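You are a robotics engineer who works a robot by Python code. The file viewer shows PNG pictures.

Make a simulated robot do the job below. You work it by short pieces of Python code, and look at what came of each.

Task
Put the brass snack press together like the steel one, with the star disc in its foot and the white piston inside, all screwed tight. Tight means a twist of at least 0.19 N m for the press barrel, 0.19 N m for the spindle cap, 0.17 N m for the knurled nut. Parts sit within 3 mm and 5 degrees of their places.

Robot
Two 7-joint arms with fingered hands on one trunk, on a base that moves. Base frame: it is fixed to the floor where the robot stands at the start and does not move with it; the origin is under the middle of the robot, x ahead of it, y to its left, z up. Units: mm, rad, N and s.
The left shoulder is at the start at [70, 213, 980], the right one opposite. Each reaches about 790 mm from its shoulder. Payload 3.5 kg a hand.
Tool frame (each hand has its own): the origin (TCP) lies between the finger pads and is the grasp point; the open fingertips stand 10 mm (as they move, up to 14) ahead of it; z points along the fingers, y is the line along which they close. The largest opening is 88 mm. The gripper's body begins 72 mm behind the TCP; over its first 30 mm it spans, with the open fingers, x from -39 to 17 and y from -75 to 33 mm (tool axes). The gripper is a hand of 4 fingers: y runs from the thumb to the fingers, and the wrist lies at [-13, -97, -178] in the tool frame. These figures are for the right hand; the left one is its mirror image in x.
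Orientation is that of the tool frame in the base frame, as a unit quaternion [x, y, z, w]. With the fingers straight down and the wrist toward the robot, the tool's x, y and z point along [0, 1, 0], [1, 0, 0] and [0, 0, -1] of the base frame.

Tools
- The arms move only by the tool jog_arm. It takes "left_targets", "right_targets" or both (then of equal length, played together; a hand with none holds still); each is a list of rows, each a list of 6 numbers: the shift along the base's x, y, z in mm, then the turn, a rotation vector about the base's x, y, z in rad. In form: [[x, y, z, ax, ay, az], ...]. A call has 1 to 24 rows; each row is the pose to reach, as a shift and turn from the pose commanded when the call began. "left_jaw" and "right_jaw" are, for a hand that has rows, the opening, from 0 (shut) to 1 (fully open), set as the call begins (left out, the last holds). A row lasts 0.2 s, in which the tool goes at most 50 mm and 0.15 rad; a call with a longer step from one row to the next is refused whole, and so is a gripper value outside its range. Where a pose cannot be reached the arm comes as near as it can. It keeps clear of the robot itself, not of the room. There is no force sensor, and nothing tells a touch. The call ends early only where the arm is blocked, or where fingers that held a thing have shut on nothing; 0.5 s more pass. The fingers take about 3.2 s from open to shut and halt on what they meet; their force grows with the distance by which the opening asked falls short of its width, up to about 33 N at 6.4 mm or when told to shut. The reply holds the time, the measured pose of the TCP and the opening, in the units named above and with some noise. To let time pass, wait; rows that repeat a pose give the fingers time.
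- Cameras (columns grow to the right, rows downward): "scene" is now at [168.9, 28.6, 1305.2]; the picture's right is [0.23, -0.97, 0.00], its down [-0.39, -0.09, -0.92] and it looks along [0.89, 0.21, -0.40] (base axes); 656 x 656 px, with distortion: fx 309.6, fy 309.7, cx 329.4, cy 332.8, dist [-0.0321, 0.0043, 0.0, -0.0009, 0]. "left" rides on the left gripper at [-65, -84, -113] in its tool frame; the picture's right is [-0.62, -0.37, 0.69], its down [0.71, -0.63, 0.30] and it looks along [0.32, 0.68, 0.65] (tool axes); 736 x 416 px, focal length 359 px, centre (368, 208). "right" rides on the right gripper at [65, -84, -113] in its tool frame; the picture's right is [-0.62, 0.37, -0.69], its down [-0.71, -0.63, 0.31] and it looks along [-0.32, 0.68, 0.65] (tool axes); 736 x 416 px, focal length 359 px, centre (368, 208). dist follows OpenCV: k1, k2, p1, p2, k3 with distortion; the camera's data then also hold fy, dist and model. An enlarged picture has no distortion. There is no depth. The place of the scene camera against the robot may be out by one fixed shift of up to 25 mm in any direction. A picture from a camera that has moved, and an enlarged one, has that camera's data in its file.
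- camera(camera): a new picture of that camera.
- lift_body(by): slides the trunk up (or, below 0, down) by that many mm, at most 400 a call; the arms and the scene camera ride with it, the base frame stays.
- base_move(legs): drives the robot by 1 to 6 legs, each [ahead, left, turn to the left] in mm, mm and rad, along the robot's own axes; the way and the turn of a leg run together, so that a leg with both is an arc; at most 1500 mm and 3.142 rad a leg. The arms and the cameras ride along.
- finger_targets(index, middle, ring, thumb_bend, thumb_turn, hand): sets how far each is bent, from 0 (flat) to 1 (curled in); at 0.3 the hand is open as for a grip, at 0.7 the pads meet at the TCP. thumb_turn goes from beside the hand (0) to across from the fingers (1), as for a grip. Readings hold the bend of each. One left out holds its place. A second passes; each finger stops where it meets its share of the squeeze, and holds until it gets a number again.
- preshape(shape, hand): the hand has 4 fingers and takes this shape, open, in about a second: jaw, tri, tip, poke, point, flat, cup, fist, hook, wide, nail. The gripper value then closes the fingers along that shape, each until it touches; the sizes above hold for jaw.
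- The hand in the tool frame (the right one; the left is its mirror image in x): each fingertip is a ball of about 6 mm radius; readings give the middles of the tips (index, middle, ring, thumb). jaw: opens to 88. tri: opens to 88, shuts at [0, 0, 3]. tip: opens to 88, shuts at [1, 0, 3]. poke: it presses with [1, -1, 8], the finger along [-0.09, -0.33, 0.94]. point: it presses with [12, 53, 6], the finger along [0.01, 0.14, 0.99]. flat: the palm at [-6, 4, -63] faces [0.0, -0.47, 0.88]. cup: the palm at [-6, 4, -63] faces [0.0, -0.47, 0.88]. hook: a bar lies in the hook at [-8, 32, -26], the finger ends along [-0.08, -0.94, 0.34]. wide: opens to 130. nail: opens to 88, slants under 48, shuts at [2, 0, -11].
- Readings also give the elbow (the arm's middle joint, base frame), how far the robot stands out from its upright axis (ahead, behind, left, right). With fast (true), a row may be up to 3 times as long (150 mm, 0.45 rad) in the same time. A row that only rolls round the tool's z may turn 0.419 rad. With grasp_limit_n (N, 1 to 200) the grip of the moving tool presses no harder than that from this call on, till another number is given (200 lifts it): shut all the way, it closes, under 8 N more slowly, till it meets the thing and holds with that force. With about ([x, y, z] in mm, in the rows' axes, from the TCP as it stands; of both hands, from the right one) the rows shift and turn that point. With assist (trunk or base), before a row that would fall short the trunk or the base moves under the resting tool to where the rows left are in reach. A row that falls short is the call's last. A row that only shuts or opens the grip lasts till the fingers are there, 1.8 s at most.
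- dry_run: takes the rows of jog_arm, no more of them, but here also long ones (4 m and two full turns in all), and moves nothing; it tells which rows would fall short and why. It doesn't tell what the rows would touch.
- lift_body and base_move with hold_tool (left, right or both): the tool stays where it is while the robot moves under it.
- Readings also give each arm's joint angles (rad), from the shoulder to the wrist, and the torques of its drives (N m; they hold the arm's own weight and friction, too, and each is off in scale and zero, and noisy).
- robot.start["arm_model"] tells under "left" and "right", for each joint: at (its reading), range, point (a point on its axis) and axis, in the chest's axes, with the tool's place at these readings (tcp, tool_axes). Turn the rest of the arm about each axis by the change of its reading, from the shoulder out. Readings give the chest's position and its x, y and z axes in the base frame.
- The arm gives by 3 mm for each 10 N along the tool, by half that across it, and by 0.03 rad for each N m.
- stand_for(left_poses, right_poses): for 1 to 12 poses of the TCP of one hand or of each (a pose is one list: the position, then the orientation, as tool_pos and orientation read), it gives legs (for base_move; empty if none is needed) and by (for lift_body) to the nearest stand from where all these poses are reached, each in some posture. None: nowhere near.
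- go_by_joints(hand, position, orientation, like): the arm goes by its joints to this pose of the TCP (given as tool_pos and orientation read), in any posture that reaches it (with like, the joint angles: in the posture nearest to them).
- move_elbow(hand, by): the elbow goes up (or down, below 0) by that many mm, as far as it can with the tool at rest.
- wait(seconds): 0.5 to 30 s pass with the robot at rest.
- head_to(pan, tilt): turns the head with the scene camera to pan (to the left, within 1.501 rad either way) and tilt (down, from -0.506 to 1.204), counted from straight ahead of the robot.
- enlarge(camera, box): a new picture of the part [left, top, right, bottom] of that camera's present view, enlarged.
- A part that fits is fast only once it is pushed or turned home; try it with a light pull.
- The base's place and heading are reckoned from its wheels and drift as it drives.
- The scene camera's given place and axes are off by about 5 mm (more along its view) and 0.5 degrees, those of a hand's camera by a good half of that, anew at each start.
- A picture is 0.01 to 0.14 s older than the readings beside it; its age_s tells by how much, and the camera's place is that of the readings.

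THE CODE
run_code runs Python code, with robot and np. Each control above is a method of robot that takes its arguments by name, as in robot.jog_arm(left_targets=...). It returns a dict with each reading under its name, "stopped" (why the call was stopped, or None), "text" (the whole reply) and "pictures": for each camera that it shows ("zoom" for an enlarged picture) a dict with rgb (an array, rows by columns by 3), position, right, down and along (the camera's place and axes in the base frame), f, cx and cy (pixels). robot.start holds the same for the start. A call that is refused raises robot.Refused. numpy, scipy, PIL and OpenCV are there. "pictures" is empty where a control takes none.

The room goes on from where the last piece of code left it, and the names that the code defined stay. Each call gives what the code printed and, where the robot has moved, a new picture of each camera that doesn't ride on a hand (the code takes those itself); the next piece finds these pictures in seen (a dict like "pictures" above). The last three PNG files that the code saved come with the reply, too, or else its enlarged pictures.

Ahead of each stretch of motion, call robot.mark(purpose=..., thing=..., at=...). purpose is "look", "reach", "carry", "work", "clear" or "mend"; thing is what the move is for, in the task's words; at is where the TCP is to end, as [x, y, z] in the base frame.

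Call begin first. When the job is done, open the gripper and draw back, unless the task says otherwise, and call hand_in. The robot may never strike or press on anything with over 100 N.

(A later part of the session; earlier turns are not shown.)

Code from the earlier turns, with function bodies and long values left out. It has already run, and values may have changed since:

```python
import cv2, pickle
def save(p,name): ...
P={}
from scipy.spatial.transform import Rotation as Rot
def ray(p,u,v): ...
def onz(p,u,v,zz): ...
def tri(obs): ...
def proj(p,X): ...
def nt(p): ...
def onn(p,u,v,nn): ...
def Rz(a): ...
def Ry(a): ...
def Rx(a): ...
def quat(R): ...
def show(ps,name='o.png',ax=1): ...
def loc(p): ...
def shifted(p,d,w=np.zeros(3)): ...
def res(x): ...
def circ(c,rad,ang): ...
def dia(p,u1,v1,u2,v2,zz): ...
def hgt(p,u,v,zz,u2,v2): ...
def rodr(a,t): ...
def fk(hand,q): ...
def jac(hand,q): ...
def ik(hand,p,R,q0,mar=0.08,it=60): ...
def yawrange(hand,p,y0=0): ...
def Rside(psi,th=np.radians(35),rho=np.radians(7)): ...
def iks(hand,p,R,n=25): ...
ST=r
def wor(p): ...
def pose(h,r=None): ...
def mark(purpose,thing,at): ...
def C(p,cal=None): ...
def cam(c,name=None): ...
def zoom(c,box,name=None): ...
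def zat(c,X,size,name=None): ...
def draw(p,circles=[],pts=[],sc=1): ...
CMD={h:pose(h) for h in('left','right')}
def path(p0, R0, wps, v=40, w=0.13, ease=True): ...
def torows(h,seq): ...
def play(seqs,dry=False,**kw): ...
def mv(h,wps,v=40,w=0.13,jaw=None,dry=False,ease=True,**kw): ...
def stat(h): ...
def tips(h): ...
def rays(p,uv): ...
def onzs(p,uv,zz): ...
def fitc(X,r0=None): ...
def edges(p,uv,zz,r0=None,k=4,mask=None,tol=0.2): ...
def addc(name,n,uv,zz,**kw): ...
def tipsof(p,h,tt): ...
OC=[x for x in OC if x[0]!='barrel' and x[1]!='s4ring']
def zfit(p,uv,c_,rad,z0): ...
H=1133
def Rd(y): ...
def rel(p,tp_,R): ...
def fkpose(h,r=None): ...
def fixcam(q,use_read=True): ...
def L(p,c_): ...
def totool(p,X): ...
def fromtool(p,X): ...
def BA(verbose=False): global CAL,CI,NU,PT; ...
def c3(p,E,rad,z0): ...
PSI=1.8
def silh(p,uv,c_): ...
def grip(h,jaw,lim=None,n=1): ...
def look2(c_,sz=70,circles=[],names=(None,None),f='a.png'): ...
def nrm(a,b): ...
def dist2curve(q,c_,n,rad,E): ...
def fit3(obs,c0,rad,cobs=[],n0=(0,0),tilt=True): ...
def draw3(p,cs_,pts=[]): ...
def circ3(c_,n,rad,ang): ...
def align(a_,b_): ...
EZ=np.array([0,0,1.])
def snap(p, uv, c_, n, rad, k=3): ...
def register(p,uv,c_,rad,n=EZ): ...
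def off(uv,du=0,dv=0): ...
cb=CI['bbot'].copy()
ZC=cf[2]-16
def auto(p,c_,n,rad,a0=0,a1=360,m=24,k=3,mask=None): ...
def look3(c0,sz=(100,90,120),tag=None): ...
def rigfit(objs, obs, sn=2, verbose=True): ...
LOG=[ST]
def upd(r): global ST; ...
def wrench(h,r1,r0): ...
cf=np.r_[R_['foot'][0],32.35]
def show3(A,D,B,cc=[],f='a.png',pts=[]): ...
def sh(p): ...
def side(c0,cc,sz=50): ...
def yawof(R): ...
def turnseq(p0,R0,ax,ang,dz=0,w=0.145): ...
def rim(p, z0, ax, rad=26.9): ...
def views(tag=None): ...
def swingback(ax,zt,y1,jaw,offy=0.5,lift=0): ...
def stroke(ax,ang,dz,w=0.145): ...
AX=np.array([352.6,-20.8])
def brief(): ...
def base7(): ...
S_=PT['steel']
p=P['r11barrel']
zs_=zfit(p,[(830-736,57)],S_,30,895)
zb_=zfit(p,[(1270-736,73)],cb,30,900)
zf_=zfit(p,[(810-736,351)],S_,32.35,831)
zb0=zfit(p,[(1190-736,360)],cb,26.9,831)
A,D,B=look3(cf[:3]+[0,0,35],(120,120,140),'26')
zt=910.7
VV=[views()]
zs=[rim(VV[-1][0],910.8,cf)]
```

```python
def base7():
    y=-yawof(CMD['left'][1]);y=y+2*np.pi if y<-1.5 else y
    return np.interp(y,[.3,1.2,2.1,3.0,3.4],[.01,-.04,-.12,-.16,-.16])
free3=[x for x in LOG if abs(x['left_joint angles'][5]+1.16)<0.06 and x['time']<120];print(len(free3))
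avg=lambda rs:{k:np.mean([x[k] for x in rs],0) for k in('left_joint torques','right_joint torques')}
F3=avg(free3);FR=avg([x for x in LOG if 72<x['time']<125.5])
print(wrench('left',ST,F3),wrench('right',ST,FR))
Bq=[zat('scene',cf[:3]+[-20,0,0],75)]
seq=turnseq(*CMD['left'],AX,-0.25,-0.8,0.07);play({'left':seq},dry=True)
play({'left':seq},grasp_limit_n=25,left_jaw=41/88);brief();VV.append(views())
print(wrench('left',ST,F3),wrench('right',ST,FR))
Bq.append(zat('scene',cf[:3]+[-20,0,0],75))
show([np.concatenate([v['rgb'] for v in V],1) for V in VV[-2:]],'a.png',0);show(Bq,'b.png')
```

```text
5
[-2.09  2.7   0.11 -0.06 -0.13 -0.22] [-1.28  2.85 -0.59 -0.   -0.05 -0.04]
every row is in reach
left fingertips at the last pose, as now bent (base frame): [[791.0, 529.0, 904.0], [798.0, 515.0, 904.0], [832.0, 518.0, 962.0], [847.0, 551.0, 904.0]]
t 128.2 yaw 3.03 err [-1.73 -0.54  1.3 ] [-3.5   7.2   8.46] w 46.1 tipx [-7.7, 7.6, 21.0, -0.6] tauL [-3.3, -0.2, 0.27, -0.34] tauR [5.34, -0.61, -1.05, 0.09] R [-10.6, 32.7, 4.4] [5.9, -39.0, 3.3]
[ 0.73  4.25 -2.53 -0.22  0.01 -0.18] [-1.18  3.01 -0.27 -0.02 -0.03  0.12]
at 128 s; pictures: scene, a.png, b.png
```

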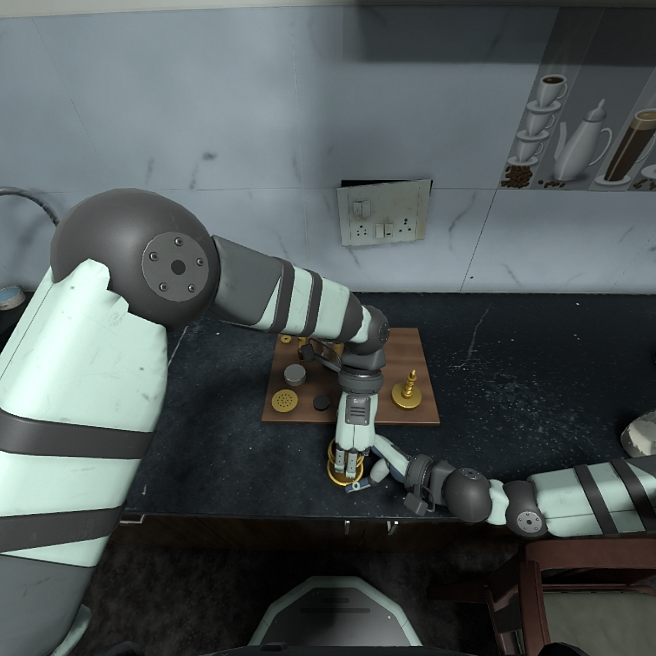

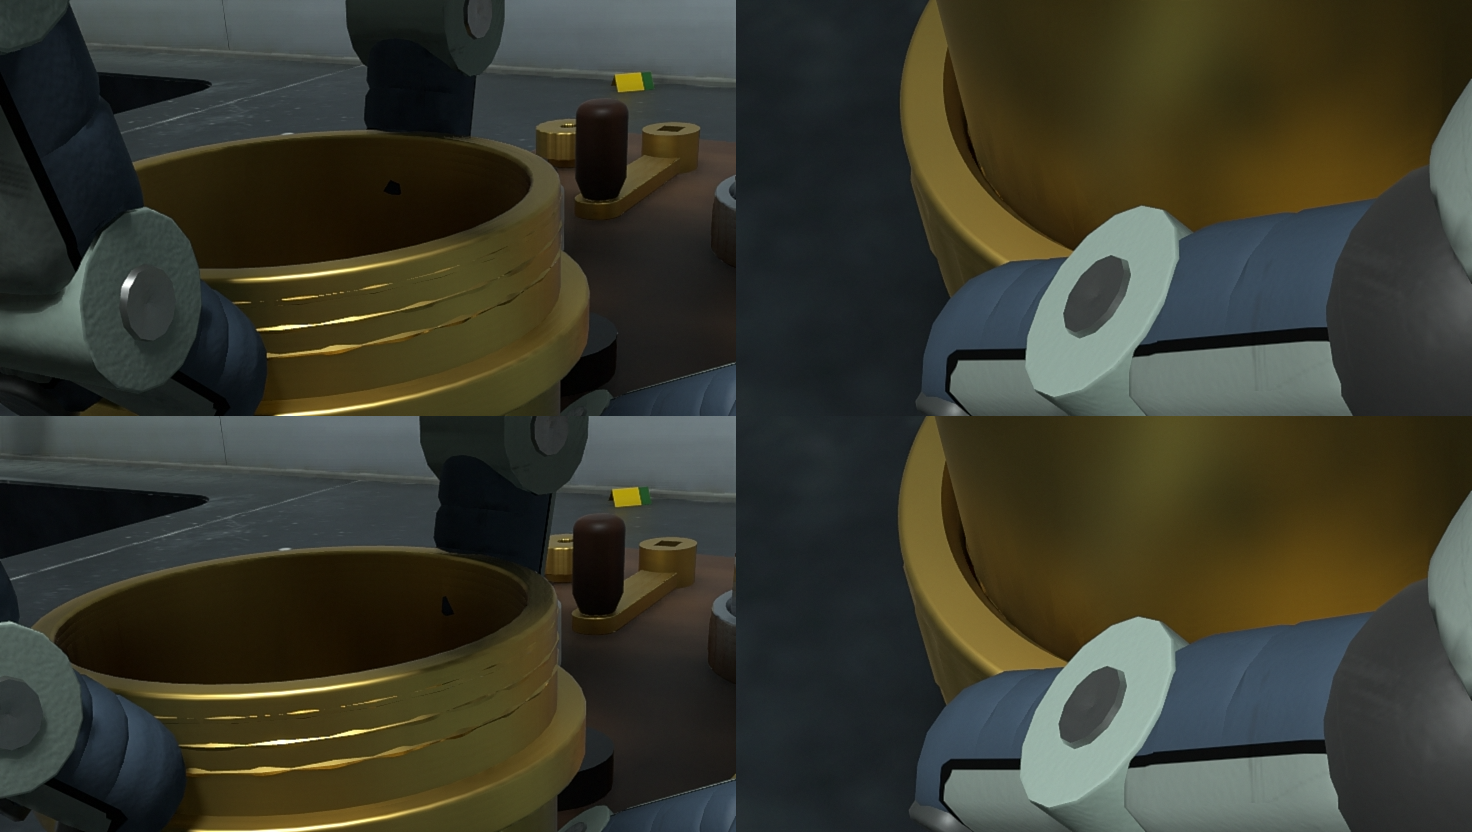

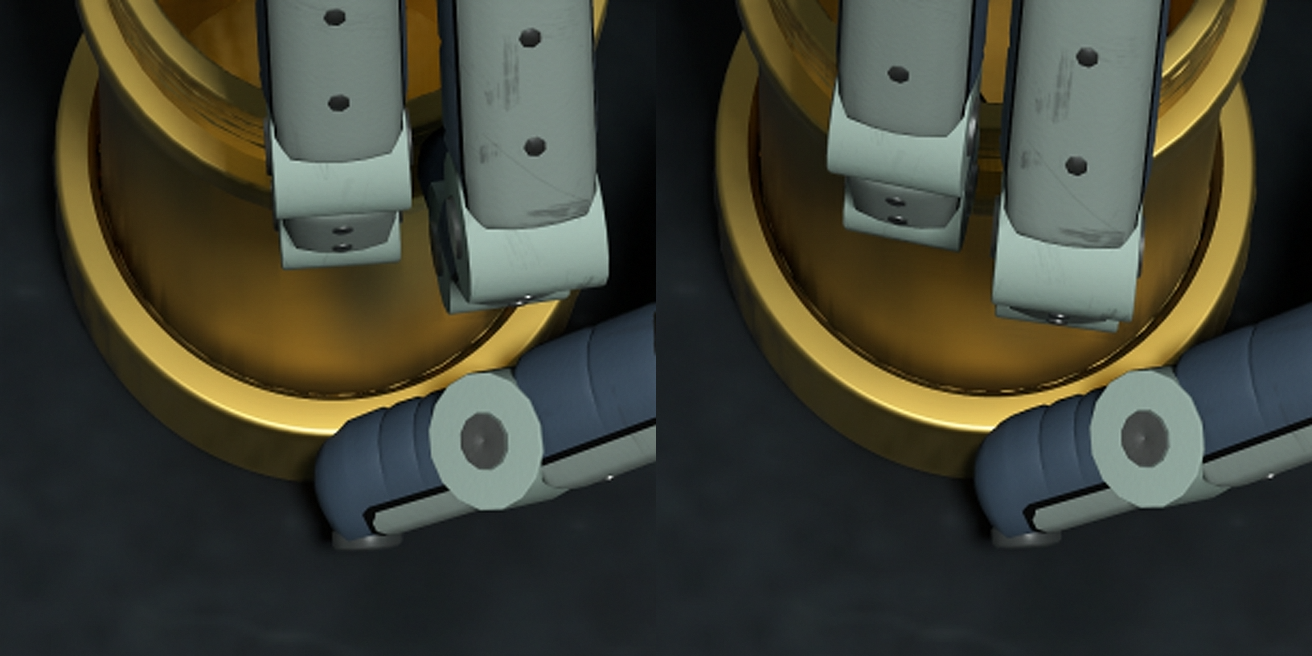

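```python
r0=ST
mv('left',[(CMD['left'][0]+[0,0,1.0],None)]*1,jaw=60/88);r1=ST;brief();print('released',wrench('left',r0,r1),wrench('right',r0,r1))
p1=np.r_[AX,909.0]-Rd(-2.0)@np.array([0,0.5,0])
play({'left':[(p1,Rd(y)) for y in(-3.2,-2.9,-2.55,-2.2,-2.0)]});brief()
upd(robot.finger_targets(hand='right',middle=0.62,thumb_bend=0.62));stat('right')
grip('left',41/88,30);brief();rg0=ST
VV=[views()];Bq=[zat('scene',cf[:3]+[0,0,30],120)]
show([np.concatenate([v['rgb'] for v in VV[0]],0),Bq[0]],'a.png')
```

```text
t 128.9 yaw 3.03 err [-1.18 -0.41  0.1 ] [-3.55  2.72 -0.45] w 51.8 tipx [-7.1, 7.9, 21.0, -1.6] tauL [-3.88, -0.18, -0.14, -0.07] tauR [4.57, -0.71, -0.89, 0.14] R [-9.3, 31.9, 4.0] [5.9, -39.0, 3.3]
released [ 0.05 -0.14 -4.26 -0.06 -0.06 -0.24] [-1.3   2.37 -0.05 -0.09 -0.14 -0.25]
t 130.6 yaw -2.0 err [-0.16  0.63  0.3 ] [ 1.76 -0.95  9.26] w 62.7 tipx [-7.7, 7.2, 20.8, -0.4] tauL [-2.4, -0.96, -0.26, -0.01] tauR [4.1, -1.11, -0.4, 0.09] R [-9.3, 31.9, 4.0] [5.9, -39.0, 3.3]
right t 131.9 p [355.58 -21.07 835.9 ] err [-1.71 -1.25  1.32] rot err mrad [ 9.45 -0.95 -0.45] w 71.3 bend [0.26, 0.42, 0.12, 0.32, 0.95]
   tips [[6.6, 54.8, -0.3], [-10.7, 35.4, 5.9], [-25.6, 71.0, -9.4], [6.9, -32.9, 4.2]] q [1.285, 0.939, 0.86, 2.239, -0.49, 0.291, -1.134] tau [8.62, 0.38, 3.4, 3.38, -1.27, 0.04, 0.15]
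t 133.4 yaw -2.0 err [-0.39  0.07  0.8 ] [-0.95 -1.76  3.28] w 39.5 tipx [-8.6, 6.7, 21.1, 0.4] tauL [-0.85, -1.31, -0.1, 0.0] tauR [3.36, -1.31, 0.03, 0.1] R [-10.7, 35.4, 5.9] [8.5, -33.0, 4.2]
at 133 s; pictures: scene, a.png
```

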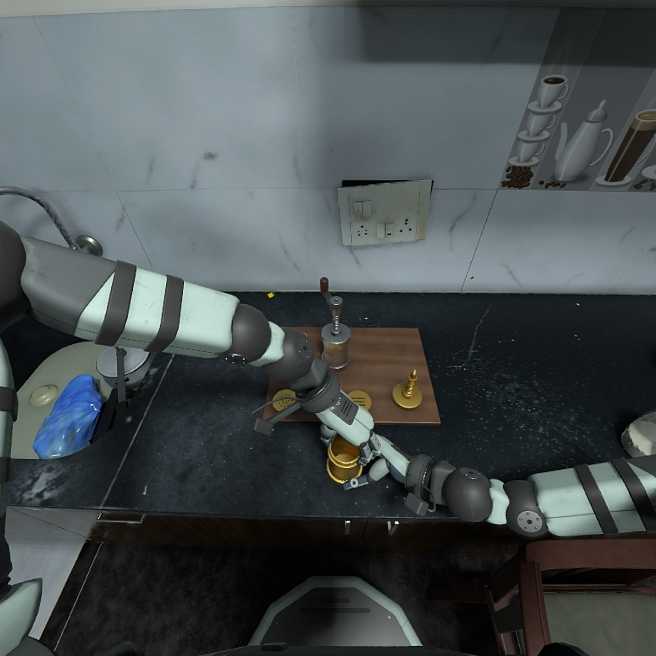

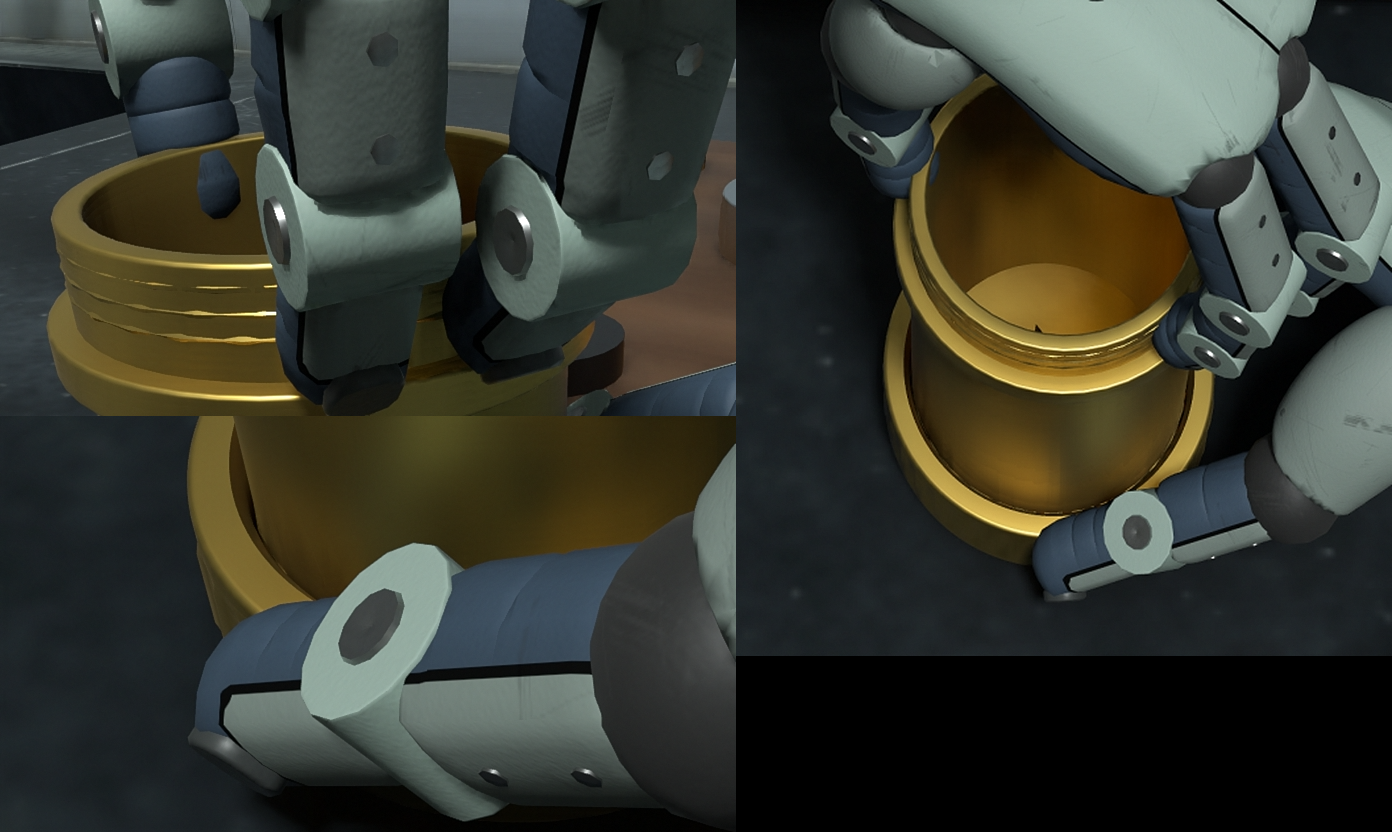

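```python
B=Bq[0]
cT=fitc(onzs(C(B),snap(B,off([(975,100),(935,160),(930,235),(975,305),(1060,334),(1130,318),(1175,275)],736),np.r_[AX,910],EZ,24),910.3),24.05)[0]
cF=fitc(onzs(C(B),snap(B,off([(895,305),(884,370),(900,445),(950,505),(1020,533),(1212,400),(1197,450)],736),np.r_[AX,836.7],EZ,32),836.7),32.3)[0];print(cT,cF)
AX2=(cT[:2]+cF[:2])/2+[-0.3,-0.3];d=np.r_[AX2-AX,0];AX=AX2;print(d)
play({'left':path(*CMD['left'],[(CMD['left'][0]+d+[0,0,-4.5],None)],v=2,ease=False),'right':path(*CMD['right'],[(CMD['right'][0]+[0,0,-1.5],Rside(PSI,rho=np.radians(10)))],v=1,ease=False)});brief();rp=ST
print('press',wrench('left',rp,rg0),tips('right')[:,2]-ZC)
Bq=[zat('scene',cf[:3]+[0,0,30],100)]
for i in range(3):
    stroke(AX,-0.13,0,0.07);brief();w_=wrench('left',ST,rp);print(w_,wrench('right',ST,rp));Bq.append(zat('scene',cf[:3]+[0,0,30],100))
    if ST['left_joint torques'][6]-rp['left_joint torques'][6]<-0.42:break
VV.append(views())
show([np.concatenate([v['rgb'] for v in V],1) for V in VV[-2:]],'a.png',0);show([cv2.resize(b_['rgb'],(450,450)) for b_ in Bq],'b.png')
```

```text
[358.16 -18.66 910.3 ] [357.35 -18.22 836.7 ]
[4.85 2.06 0.  ]
t 134.7 yaw -2.0 err [-3.91 -1.17  4.4 ] [-8.94  0.27 -2.71] w 40.4 tipx [-8.3, 6.7, 22.3, -1.6] tauL [-4.82, 0.64, 1.63, -0.24] tauR [3.89, -0.34, -0.37, 0.06] R [-11.9, 36.3, 6.8] [8.0, -31.6, 4.1]
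press [ 9.92 -1.52 -9.73  0.58  0.23 -0.17] [30.63  8.48 12.6  14.27]
t 135.8 yaw -2.13 err [-2.39 -2.01  5.  ] [-8.48  5.3   3.2 ] w 41.6 tipx [-7.2, 7.9, 22.3, -4.2] tauL [-2.27, 0.2, 0.86, -0.39] tauR [3.84, -0.34, -0.5, -0.02] R [-11.9, 36.3, 6.8] [8.4, -30.4, 4.1]
[-5.01  2.21  2.78 -0.33 -0.36 -0.05] [-1.28 -2.05  0.29  0.13 -0.14  0.03]
t 136.9 yaw -2.26 err [-0.65 -1.56  5.5 ] [-6.5   4.67 15.1 ] w 42.4 tipx [-8.0, 7.9, 22.3, -2.8] tauL [-1.27, -0.04, 0.2, -0.5] tauR [4.95, 0.06, -0.72, 0.0] R [-11.2, 37.2, 6.0] [8.4, -30.4, 4.1]
[-7.16  2.28  3.17 -0.34 -0.26 -0.33] [-3.37 -1.07  1.01 -0.05 -0.08 -0.06]
t 137.8 yaw -2.39 err [ 0.43 -1.04  4.4 ] [-5.9   2.27 18.69] w 45.1 tipx [-7.8, 7.9, 22.3, -2.7] tauL [-1.69, -0.53, 0.26, -0.6] tauR [5.67, 0.56, -1.36, 0.13] R [-12.3, 37.3, 4.2] [9.6, -30.6, 3.9]
[-6.6   0.16  2.24 -0.36 -0.06 -0.48] [-3.78 -0.66  1.2   0.08  0.24  0.56]
at 138 s; pictures: scene, a.png, b.png
```

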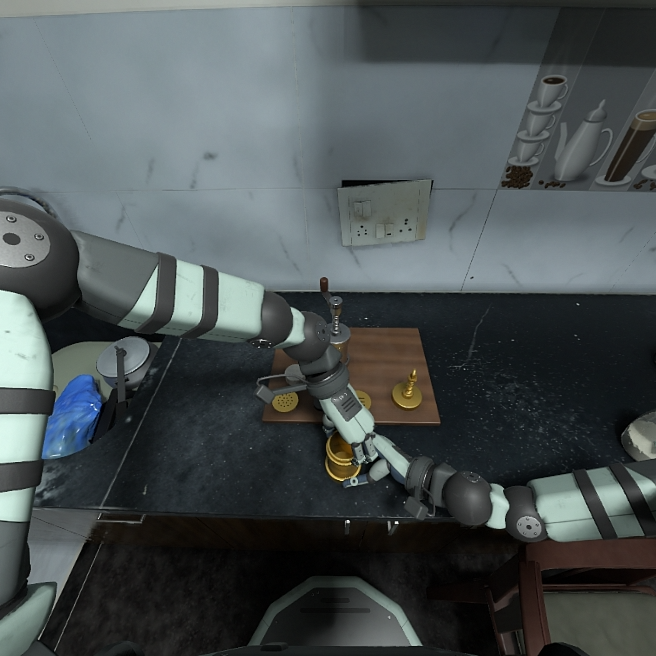

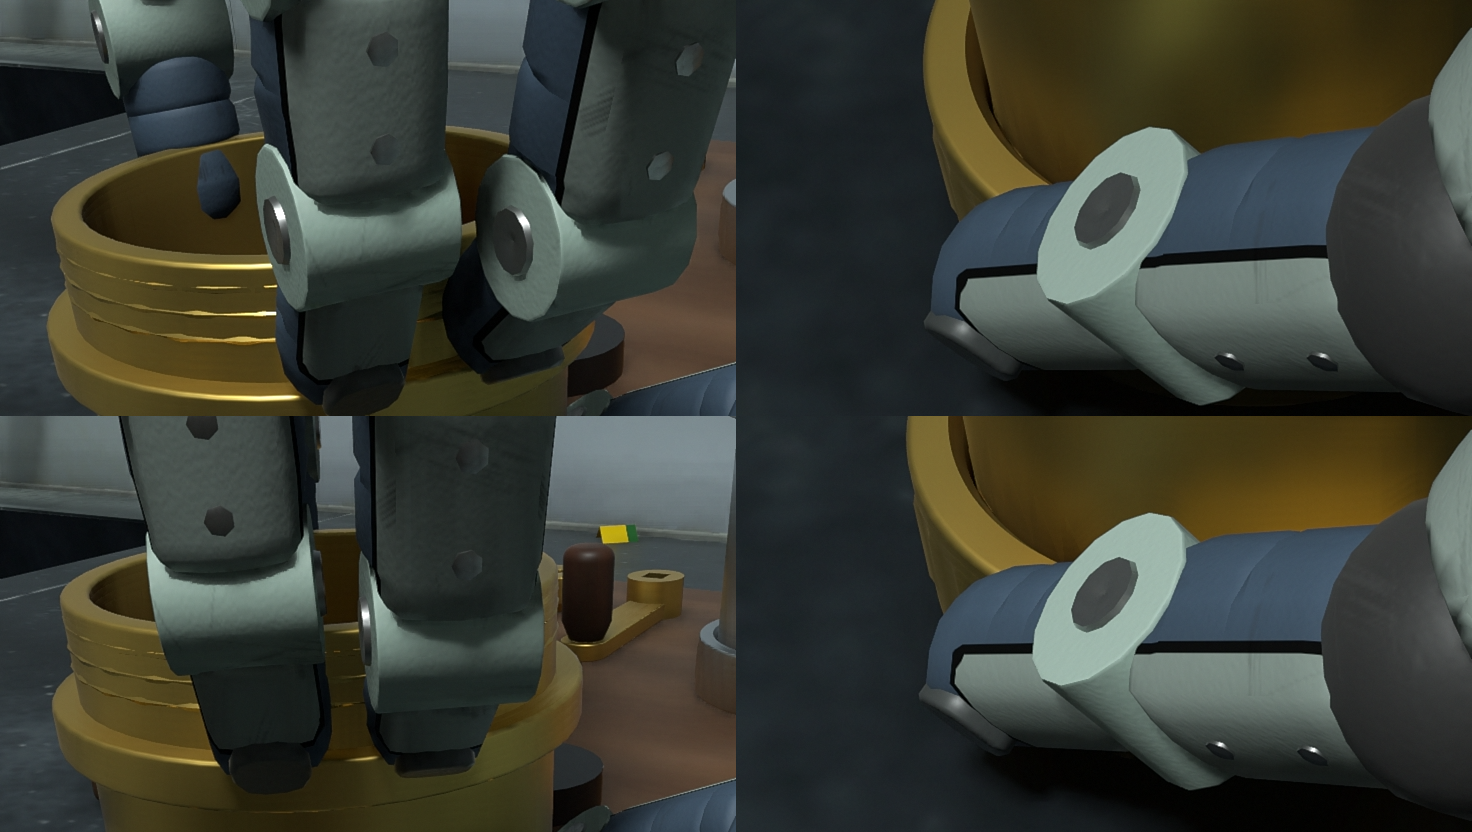

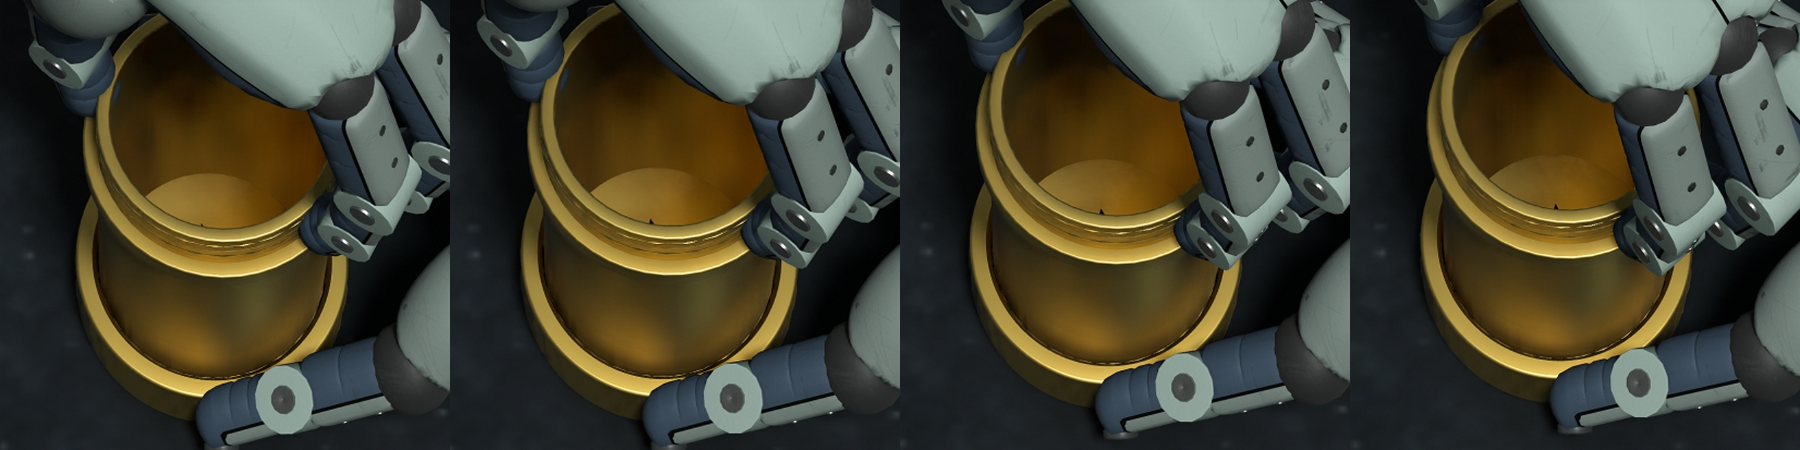

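```python
r0=ST
mark("clear","press barrel",CMD['left'][0]+[0,0,30])
p0,R0=CMD['left']
play({'left':[(p0+[0,0,2],Rz(0.02)@R0),(p0+[0,0,4],Rz(0.03)@R0),(p0+[0,0,4.5],Rz(0.03)@R0),(p0+[0,0,4.5],Rz(0.03)@R0)]},left_jaw=64/88);r1=ST;brief();print('released',wrench('left',r0,r1),wrench('right',r0,r1))
mark("clear","brass foot ring",CMD['right'][0])
upd(robot.finger_targets(hand='right',middle=0.29,thumb_bend=0.32));stat('right')
FRZ={}
for psi in(1.6,1.8):
    Rb=Rside(psi,np.radians(7),np.radians(-4))
    q,ok=ik('right',np.r_[AX,880-H],Rb,ST['right_joint angles']);print(psi,ok,q,fk('right',q)[2][3:]+[0,0,H])
    mv('right',[(np.r_[AX,880],Rb)],dry=True)
A,D,B=look3(np.r_[AX,870],(120,120,140),'27')
show3(A,D,B,[(np.r_[AX,910.3],EZ,27),(np.r_[AX,836.7],EZ,32.35)])
# cap's shape
p=P['s11cap'];q=C(p)
cc_=fitc(onzs(q,off([(803,470),(840,525),(905,561),(975,571),(1050,551),(1092,505)],656),831.5));print('cap bottom',cc_[:2])
cp=cc_[0]
print('top',zfit(p,off([(812,370),(860,303),(930,280),(1075,335),(1110,410)],656),cp,cc_[1]-.3,845),'boss top',zfit(p,off([(968,419)],656),cp,10.5,857),silh(p,off([(902,395),(1022,385),(963,232),(1059,238),(952,310),(1023,310),(1033,156),(1011,231),(1022,192)],656),cp))
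```

```text
t 139.1 yaw -2.36 err [ 0.5  -0.73 -1.1 ] [ 1.25  1.56 -1.38] w 66.2 tipx [-7.2, 7.5, 20.8, 0.4] tauL [-2.74, -0.76, -0.28, 0.01] tauR [4.4, -0.19, -0.77, 0.14] R [-11.4, 36.6, 6.6] [8.2, -31.6, 3.1]
released [  0.09  -3.76 -10.43   0.17  -0.11  -0.63] [-3.12 -0.35  0.51 -0.02  0.11  0.28]
right t 140.2 p [352.77 -19.91 838.3 ] err [-4.51 -0.08  5.22] rot err mrad [3.67 9.34 4.36] w 83.6 bend [0.26, 0.28, 0.12, 0.1, 1.0]
   tips [[6.6, 54.8, -0.3], [-10.7, 53.1, 3.9], [-25.6, 71.0, -9.4], [-0.7, -43.8, 1.2]] q [1.271, 0.937, 0.859, 2.238, -0.515, 0.284, -1.168] tau [7.95, 1.74, 1.94, 1.67, -0.33, 0.62, -0.33]
1.6 True [ 1.1   0.96  0.92  2.22 -0.74  0.13 -0.8 ] [[ 227.76 -442.   1032.02]
 [ 230.97 -262.36  899.1 ]
 [ 266.71 -199.6   895.9 ]
 [ 298.08 -155.06  888.2 ]]
every row is in reach
right fingertips at the last pose, as now bent (base frame): [[866.0, 569.0, 884.0], [863.0, 569.0, 866.0], [886.0, 566.0, 852.0], [783.0, 516.0, 883.0]]
1.8 True [ 1.23  0.97  0.91  2.12 -0.56 -0.08 -0.65] [[ 237.32 -443.8  1054.11]
 [ 271.87 -277.18  909.21]
 [ 304.44 -214.03  895.9 ]
 [ 326.34 -164.14  888.2 ]]
every row is in reach
right fingertips at the last pose, as now bent (base frame): [[859.0, 577.0, 884.0], [856.0, 577.0, 866.0], [879.0, 578.0, 852.0], [789.0, 509.0, 883.0]]
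cap bottom (array([ 499.26, -153.21,  831.5 ]), np.float64(32.37294757791356))
top 842.6324387483559 boss top 854.1153675830241 [[ 10.7  840.63]
 [-11.52 858.  ]
 [  8.03 900.09]
 [ -9.43 907.75]
 [  5.86 874.44]
 [ -7.2  882.03]
 [ -0.36 928.81]
 [ -0.55 904.9 ]
 [ -0.37 917.46]]
at 140 s; pictures: scene, a.png
```

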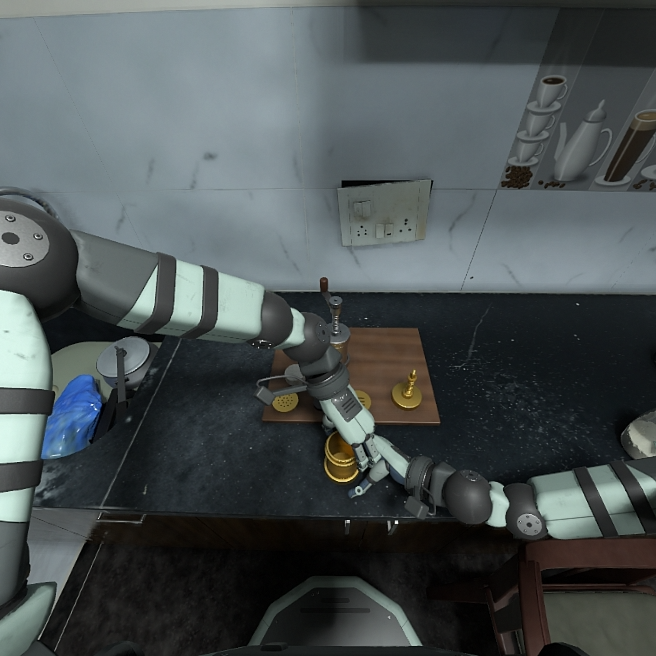

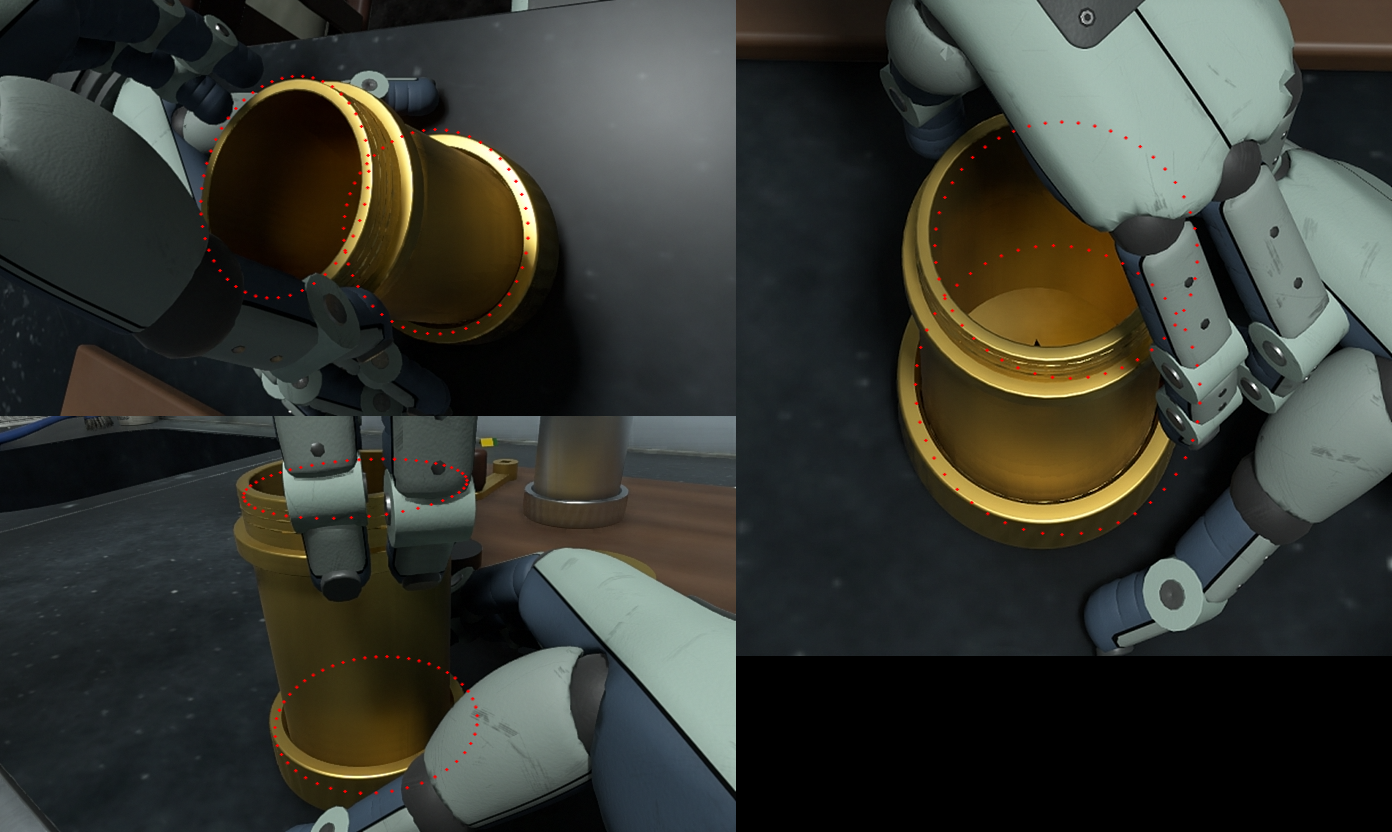

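```python
cT=fitc(onzs(C(B),snap(B,off([(1000,126),(950,163),(929,230),(945,295),(990,338),(1050,347),(1110,330)],736),np.r_[AX,910],EZ,24),910.3),24.05)[0]
cF=fitc(onzs(C(B),snap(B,off([(908,322),(897,385),(915,450),(970,505),(1040,522),(1110,508),(1165,455)],736),np.r_[AX,836.7],EZ,32),836.7),32.3)[0];print(cT,cF)
AX=(cT[:2]+cF[:2])/2
Rb=Rside(PSI,np.radians(7),np.radians(-4))
hb=np.r_[AX,877]-Rz(PSI)@np.array([2.0,0,0])-np.array([-2.0,-0.8,1.5])
cpi=CI['pist'].copy();Rp=Rd(-1.2)
mark("reach","white piston",cpi[:3])
p0,R0=CMD['left']
sl_=path(p0,R0,[(p0+[0,0,28],None,16),([400,10,950],Rd(-2.0)),([520,75,905],Rd(-1.3)),(np.r_[cpi[:2],872],Rp,18)],v=35,w=0.145)
p0,R0=CMD['right']
sr=path(p0,R0,[(p0+[1,1,12],None,4),(hb+Rz(PSI)@np.array([-4,0,-4]),Rot.from_matrix([Rb,R0]).mean([.9,.1]).as_matrix(),10),(hb,Rb,4)],w=0.1)
play({'left':sl_,'right':sr},dry=True)
play({'left':sl_[:3],'right':sr[:3]})
play({'left':sl_[3:],'right':sr[3:]},right_jaw=72/88,left_jaw=58/88);stat('left');stat('right')
A=zat('left',cpi[:3],85,'l28');D=cam('right','r28');B=zat('scene',np.r_[AX,880],170,'s28');tt=fromtool(D,ST['right_fingertips']);print((tt-np.r_[AX,0])@Rz(PSI))
show3(A,D,B,[(cpi[:3],EZ,cpi[3]),(np.r_[AX,910.3],EZ,27)],pts=list(tt)+list(fromtool(A,ST['left_fingertips'])))
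```

```text
[360.52 -14.53 910.3 ] [359.76 -14.63 836.7 ]
every row is in reach
left fingertips at the last pose, as now bent (base frame): [[961.0, 702.0, 869.0], [970.0, 714.0, 869.0], [942.0, 750.0, 919.0], [903.0, 753.0, 870.0]]
right fingertips at the last pose, as now bent (base frame): [[862.0, 582.0, 879.0], [859.0, 582.0, 862.0], [882.0, 583.0, 847.0], [791.0, 514.0, 879.0]]
left t 144.4 p [552.53  82.57 871.8 ] err [-0.11 -1.38 -0.2 ] rot err mrad [ 1.99 -0.19  0.29] w 55.6 bend [0.43, 0.44, 0.95, 0.46, 0.99]
   tips [[-6.9, 34.4, 4.2], [7.1, 35.7, 3.2], [20.7, -6.0, -45.8], [0.0, -35.2, 1.6]] q [1.963, 0.443, 0.714, 1.517, 0.206, -0.391, -1.447] tau [12.37, -0.83, 4.14, -3.03, -0.95, -0.13, 0.0]
right t 144.4 p [360.9  -16.14 876.6 ] err [-1.7  -0.41  1.1 ] rot err mrad [ 1.41 -0.19 -5.92] w 70.3 bend [0.38, 0.37, 0.37, 0.38, 0.98]
   tips [[4.9, 40.9, 3.0], [-8.1, 41.9, 3.5], [-23.0, 43.7, -0.3], [0.3, -43.4, 2.3]] q [1.203, 0.956, 0.935, 2.114, -0.559, -0.068, -0.668] tau [8.52, 0.98, 3.24, 3.83, -1.25, -0.42, 0.06]
[[  2.13 -41.71 877.76]
 [  1.05 -41.81 864.75]
 [ -4.54 -42.59 850.34]
 [  1.36  42.7  879.09]]
at 144 s; pictures: scene, a.png
```

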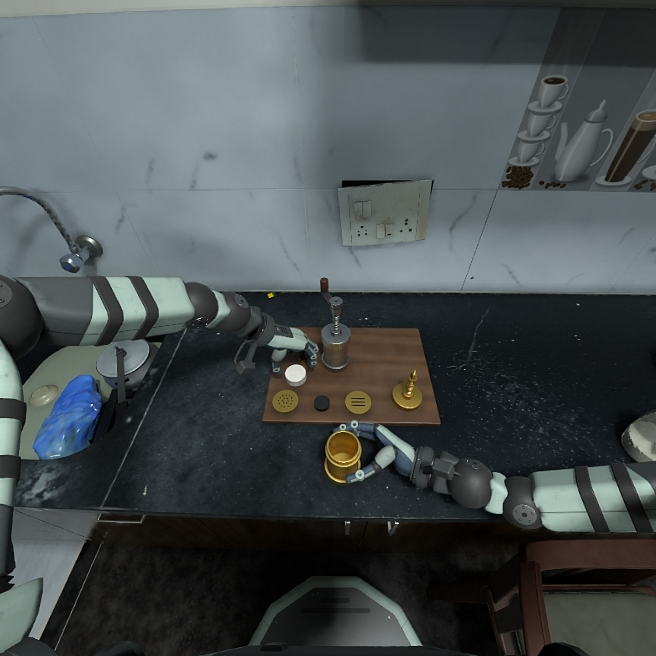

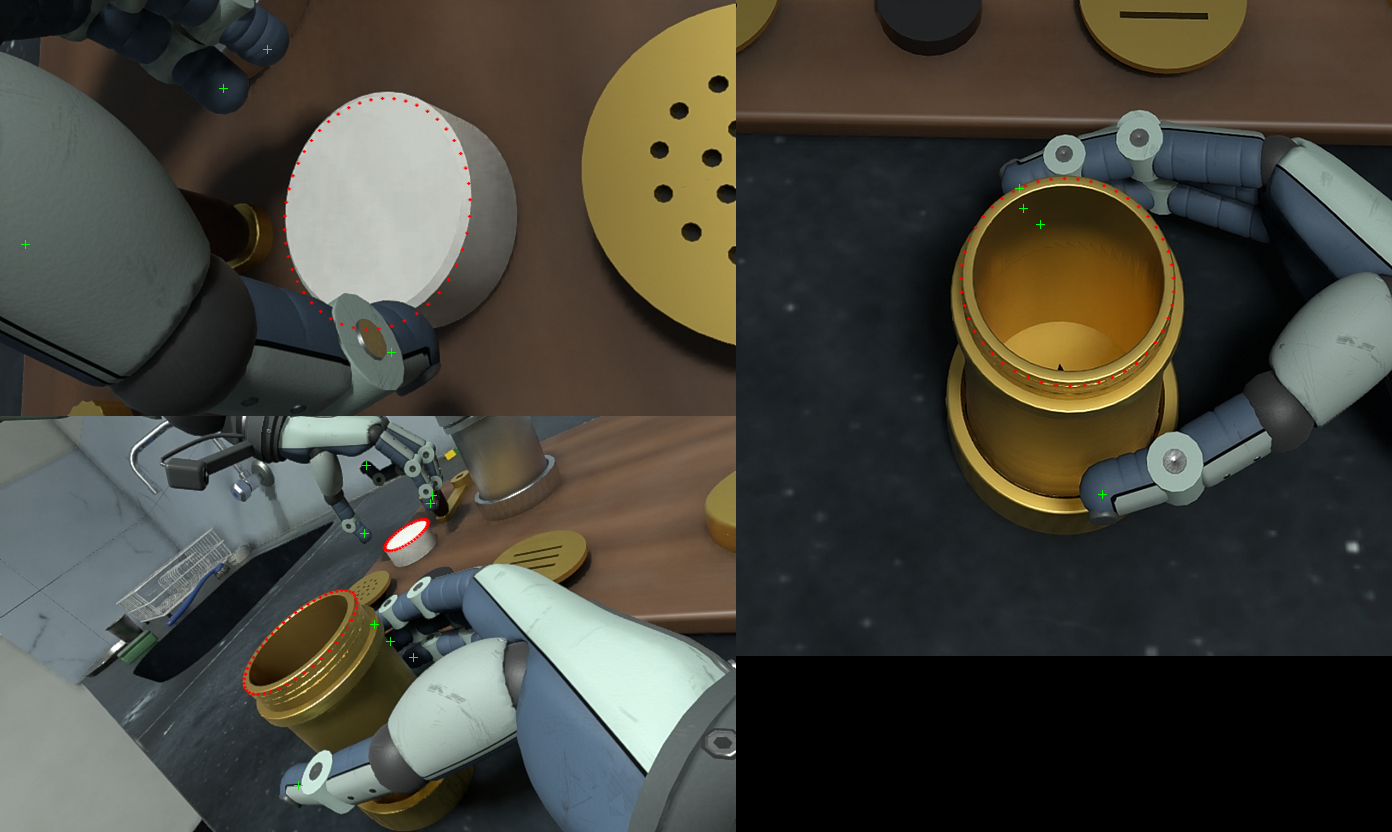

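```python
ims=[]
addc('pist','l28',[(285,215),(315,128),(385,92),(445,120),(470,195),(455,260),(425,300)],850.6,k=2,mask=lambda u,v:v<290)
zat('right',cpi[:3],60,'r28p');zat('scene',cpi[:3],100,'s28p')
for n in('r28p','s28p'): addc('pist',n,auto(P[n],cpi,EZ,cpi[3],k=6),850.6,k=3,tol=.3)
BA()
cpi=CI['pist'].copy();c_=c3(A,OC[-3][2],cpi[3],850.6);print(c_,totool(A,c_))
show(ims,'a.png')
```

```text
pist l28 68 [552.12  82.69 850.6 ] 23.39
pist r28p 43 [551.31  83.67 850.6 ] 22.16
pist s28p 90 [552.48  83.88 850.6 ] 23.3
scene [ -8.8    3.8  -16.37  -0.97 -11.57   2.32] +- [1.03 1.17 1.18 2.02 1.6  1.21]
left [ 1.32  3.43  4.6   2.94  0.01 -1.16] +- [0.49 0.53 0.73 2.1  1.92 1.46]
right [-0.52 -0.08 -1.48  2.2   0.7  -2.62] +- [0.47 0.46 0.72 1.59 1.76 1.73]
holes [486.3   99.89 843.48] [0.63 0.43 0.71]
nut [659.71 114.84 845.39] [0.96 0.46 0.87]
spot [ 869.01 -398.6   871.91] [2.67 1.24 1.65]
sq [667.35  75.92 845.56] [0.97 0.44 0.87]
star [486.11  28.46 843.72] [0.58 0.38 0.67]
star2 [354.41 -20.77 826.83] [0.54 0.48 0.74]
steel [ 599.04   -5.06 1016.62] [0.89 0.42 0.69]
bbot [ 626.71 -100.53  832.15   26.67] [1.08 0.44 0.88 0.45]
btop [ 626.73 -100.35  917.06   23.87] [1.18 0.43 1.2  0.21]
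foot [355.02 -20.36 836.82  32.36] [0.5  0.45 0.67 0.13]
pist [551.78  83.73 851.27  23.22] [0.71 0.4  0.81 0.12]
ring [ 780.58 -326.91  836.65   32.44] [1.13 0.6  0.99 0.17]
slit [483.04 -49.98 844.01  26.88] [0.75 0.45 1.13 0.13]
star [486.26  28.64 843.71  26.85] [0.57 0.38 0.65 0.08]
[551.35  83.31 851.63] [-1.29 -0.85 20.49]
at 144 s; pictures: none, as the robot has not moved
```

```python
d=c_-A['tool'][1]@np.array([0,0.3,-1.8])-A['tool'][0];print(d)
mv('left',[(CMD['left'][0]+d,None)],v=9,jaw=54/88);stat('left')
play({'left':[CMD['left']],'right':[CMD['right']]},left_jaw=40/88,right_jaw=48/88,grasp_limit_n=6);stat('left');stat('right')
A=zat('left',cpi[:3],85,'l29');D=zat('right',np.r_[AX,885],110,'r29');B=zat('scene',np.r_[AX,880],130,'s29');tt=fromtool(D,ST['right_fingertips']);print((tt-np.r_[AX,0])@Rz(PSI))
show3(A,D,B,[(cpi[:3],EZ,cpi[3]),(np.r_[AX,910.3],EZ,27),(np.r_[AX,836.8],EZ,32.3)],pts=list(fromtool(A,ST['left_fingertips'])))
```

```text
[ -1.62   0.64 -22.29]
left t 145.6 p [550.59  84.37 849.3 ] err [-0.44 -0.22 -0.41] rot err mrad [ 1.99 -0.19 -2.4 ] w 52.9 bend [0.45, 0.45, 0.95, 0.48, 0.99]
   tips [[-6.4, 32.6, 3.2], [7.3, 33.2, 2.7], [20.7, -6.0, -45.8], [-0.4, -34.1, 2.2]] q [1.915, 0.438, 0.698, 1.503, 0.176, -0.365, -1.464] tau [12.84, 0.12, 3.93, -2.45, -1.01, -0.02, -0.01]
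left t 146.9 p [550.72  84.4  849.8 ] err [-0.3  -0.19  0.09] rot err mrad [ 0.   0.  -2.4] w 40.2 bend [0.51, 0.51, 0.98, 0.52, 1.0]
   tips [[-8.1, 26.9, 3.9], [7.8, 26.8, 3.1], [21.1, -5.7, -51.1], [-0.5, -25.3, 2.0]] q [1.915, 0.438, 0.698, 1.503, 0.176, -0.365, -1.464] tau [12.32, -0.49, 4.16, -2.88, -0.91, -0.06, 0.0]
right t 146.9 p [360.71 -16.26 876.7 ] err [-1.89 -0.53  1.2 ] rot err mrad [ 1.41 -0.19 -5.92] w 49.9 bend [0.49, 0.47, 0.47, 0.46, 1.0]
   tips [[4.8, 29.2, 2.7], [-9.8, 31.3, 3.2], [-22.8, 31.9, 0.3], [-0.3, -32.3, 3.1]] q [1.203, 0.956, 0.935, 2.114, -0.559, -0.068, -0.668] tau [8.59, 0.78, 3.19, 3.69, -1.14, -0.37, 0.13]
[[  1.8  -29.79 878.53]
 [  0.51 -30.88 863.87]
 [ -3.94 -30.6  851.31]
 [  1.92  31.91 877.65]]
at 147 s; pictures: scene, a.png
```

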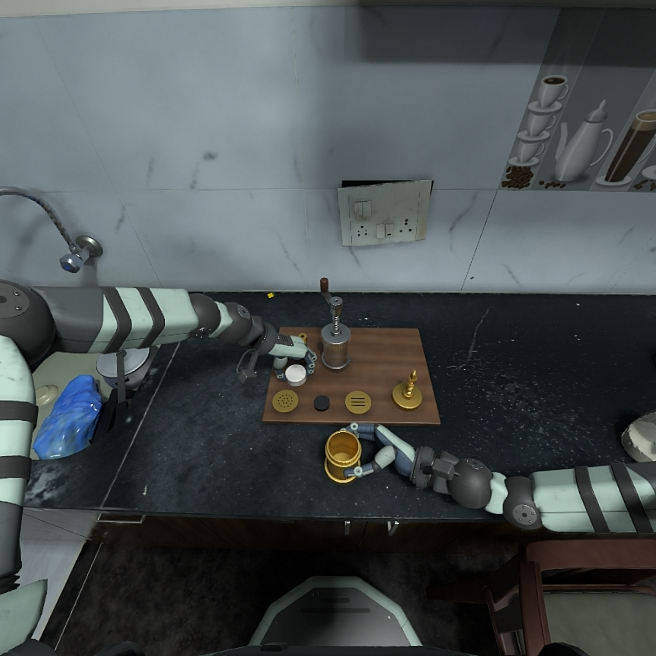

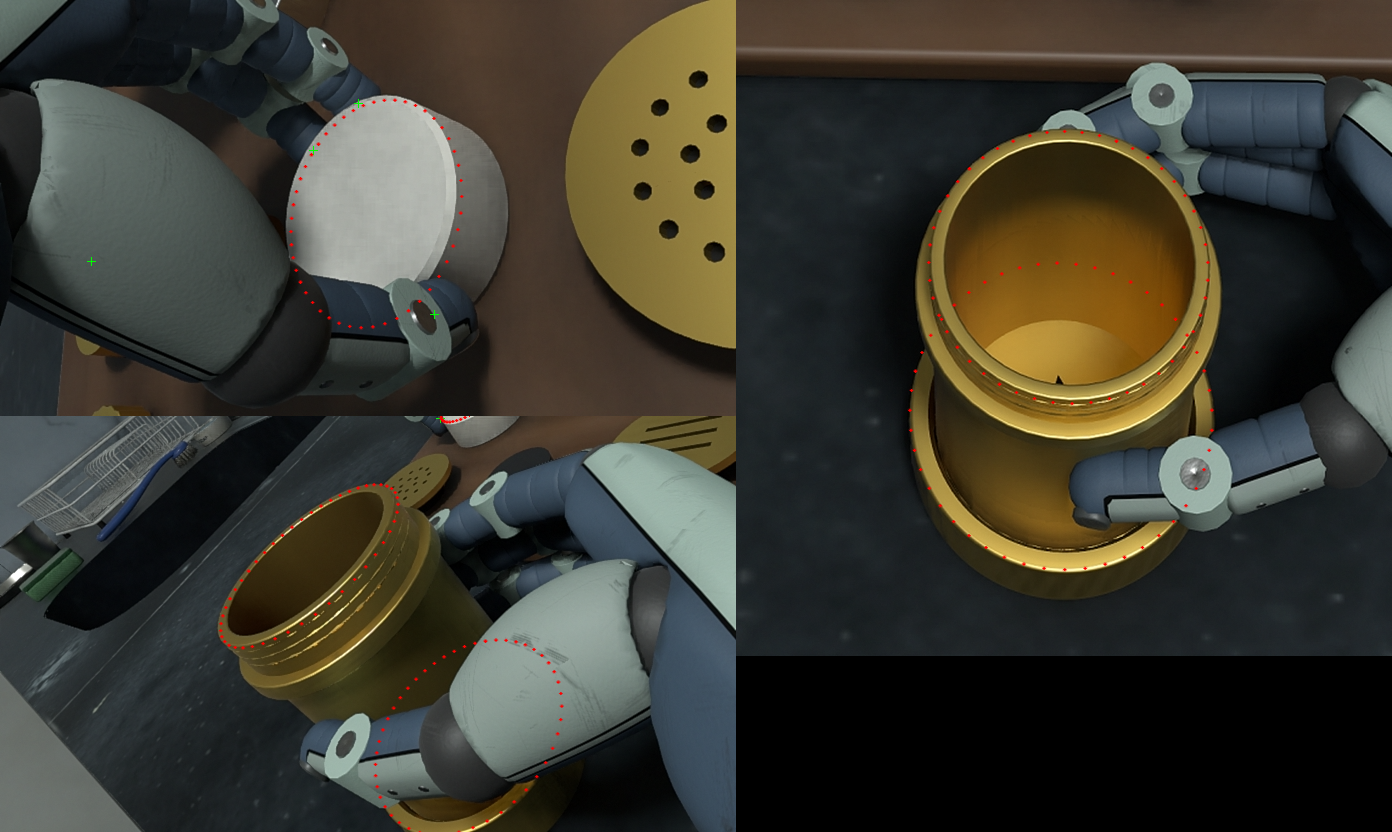

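```python
ims=[]
addc('btop2','s29',off([(944,262),(1068,140),(1196,262),(1070,385),(980,176),(1160,349)],736),910.5,k=3)
addc('btop2','r29',off([(228,622),(262,562),(320,511),(368,491),(383,508),(355,562),(300,612),(245,635)],0,416),910.5,k=2,tol=.3)
p0=CMD['left'][0];tp=np.r_[AX,935.5]-Rp@np.array([0,1,0])
mark("carry","white piston",tp-[0,0,14])
mv('left',[(p0+[0,0,15],None,10),(p0+[-25,-10,55],None),(tp+[45,22,10],None),(tp+[5,2,5],None,20),(tp,None,8)],v=30);stat('left')
A,D,B=look3(np.r_[AX,922],(80,70,90),'30');c0=fromtool(A,[0,1,-1.8])
show3(A,D,B,[(c0,EZ,23.2),(c0-[0,0,19],EZ,23.2),(np.r_[AX,910.5],EZ,24)])
```

```text
btop2 s29 81 [360.52 -14.83 910.5 ] 24.3
btop2 r29 70 [359.98 -13.19 910.5 ] 23.67
left t 150.0 p [358.81 -14.95 934.8 ] err [-0.97 -1.3  -0.7 ] rot err mrad [ 0.   0.  -2.4] w 40.9 bend [0.51, 0.51, 1.0, 0.51, 1.0]
   tips [[-6.9, 26.1, 3.2], [7.8, 26.8, 3.1], [20.9, -3.9, -53.5], [-0.9, -27.3, 1.7]] q [2.264, 0.396, 0.909, 2.286, 0.37, 0.103, -0.96] tau [9.64, 0.97, 3.76, -2.44, -0.85, 0.11, 0.01]
at 150 s; pictures: scene, a.png
```

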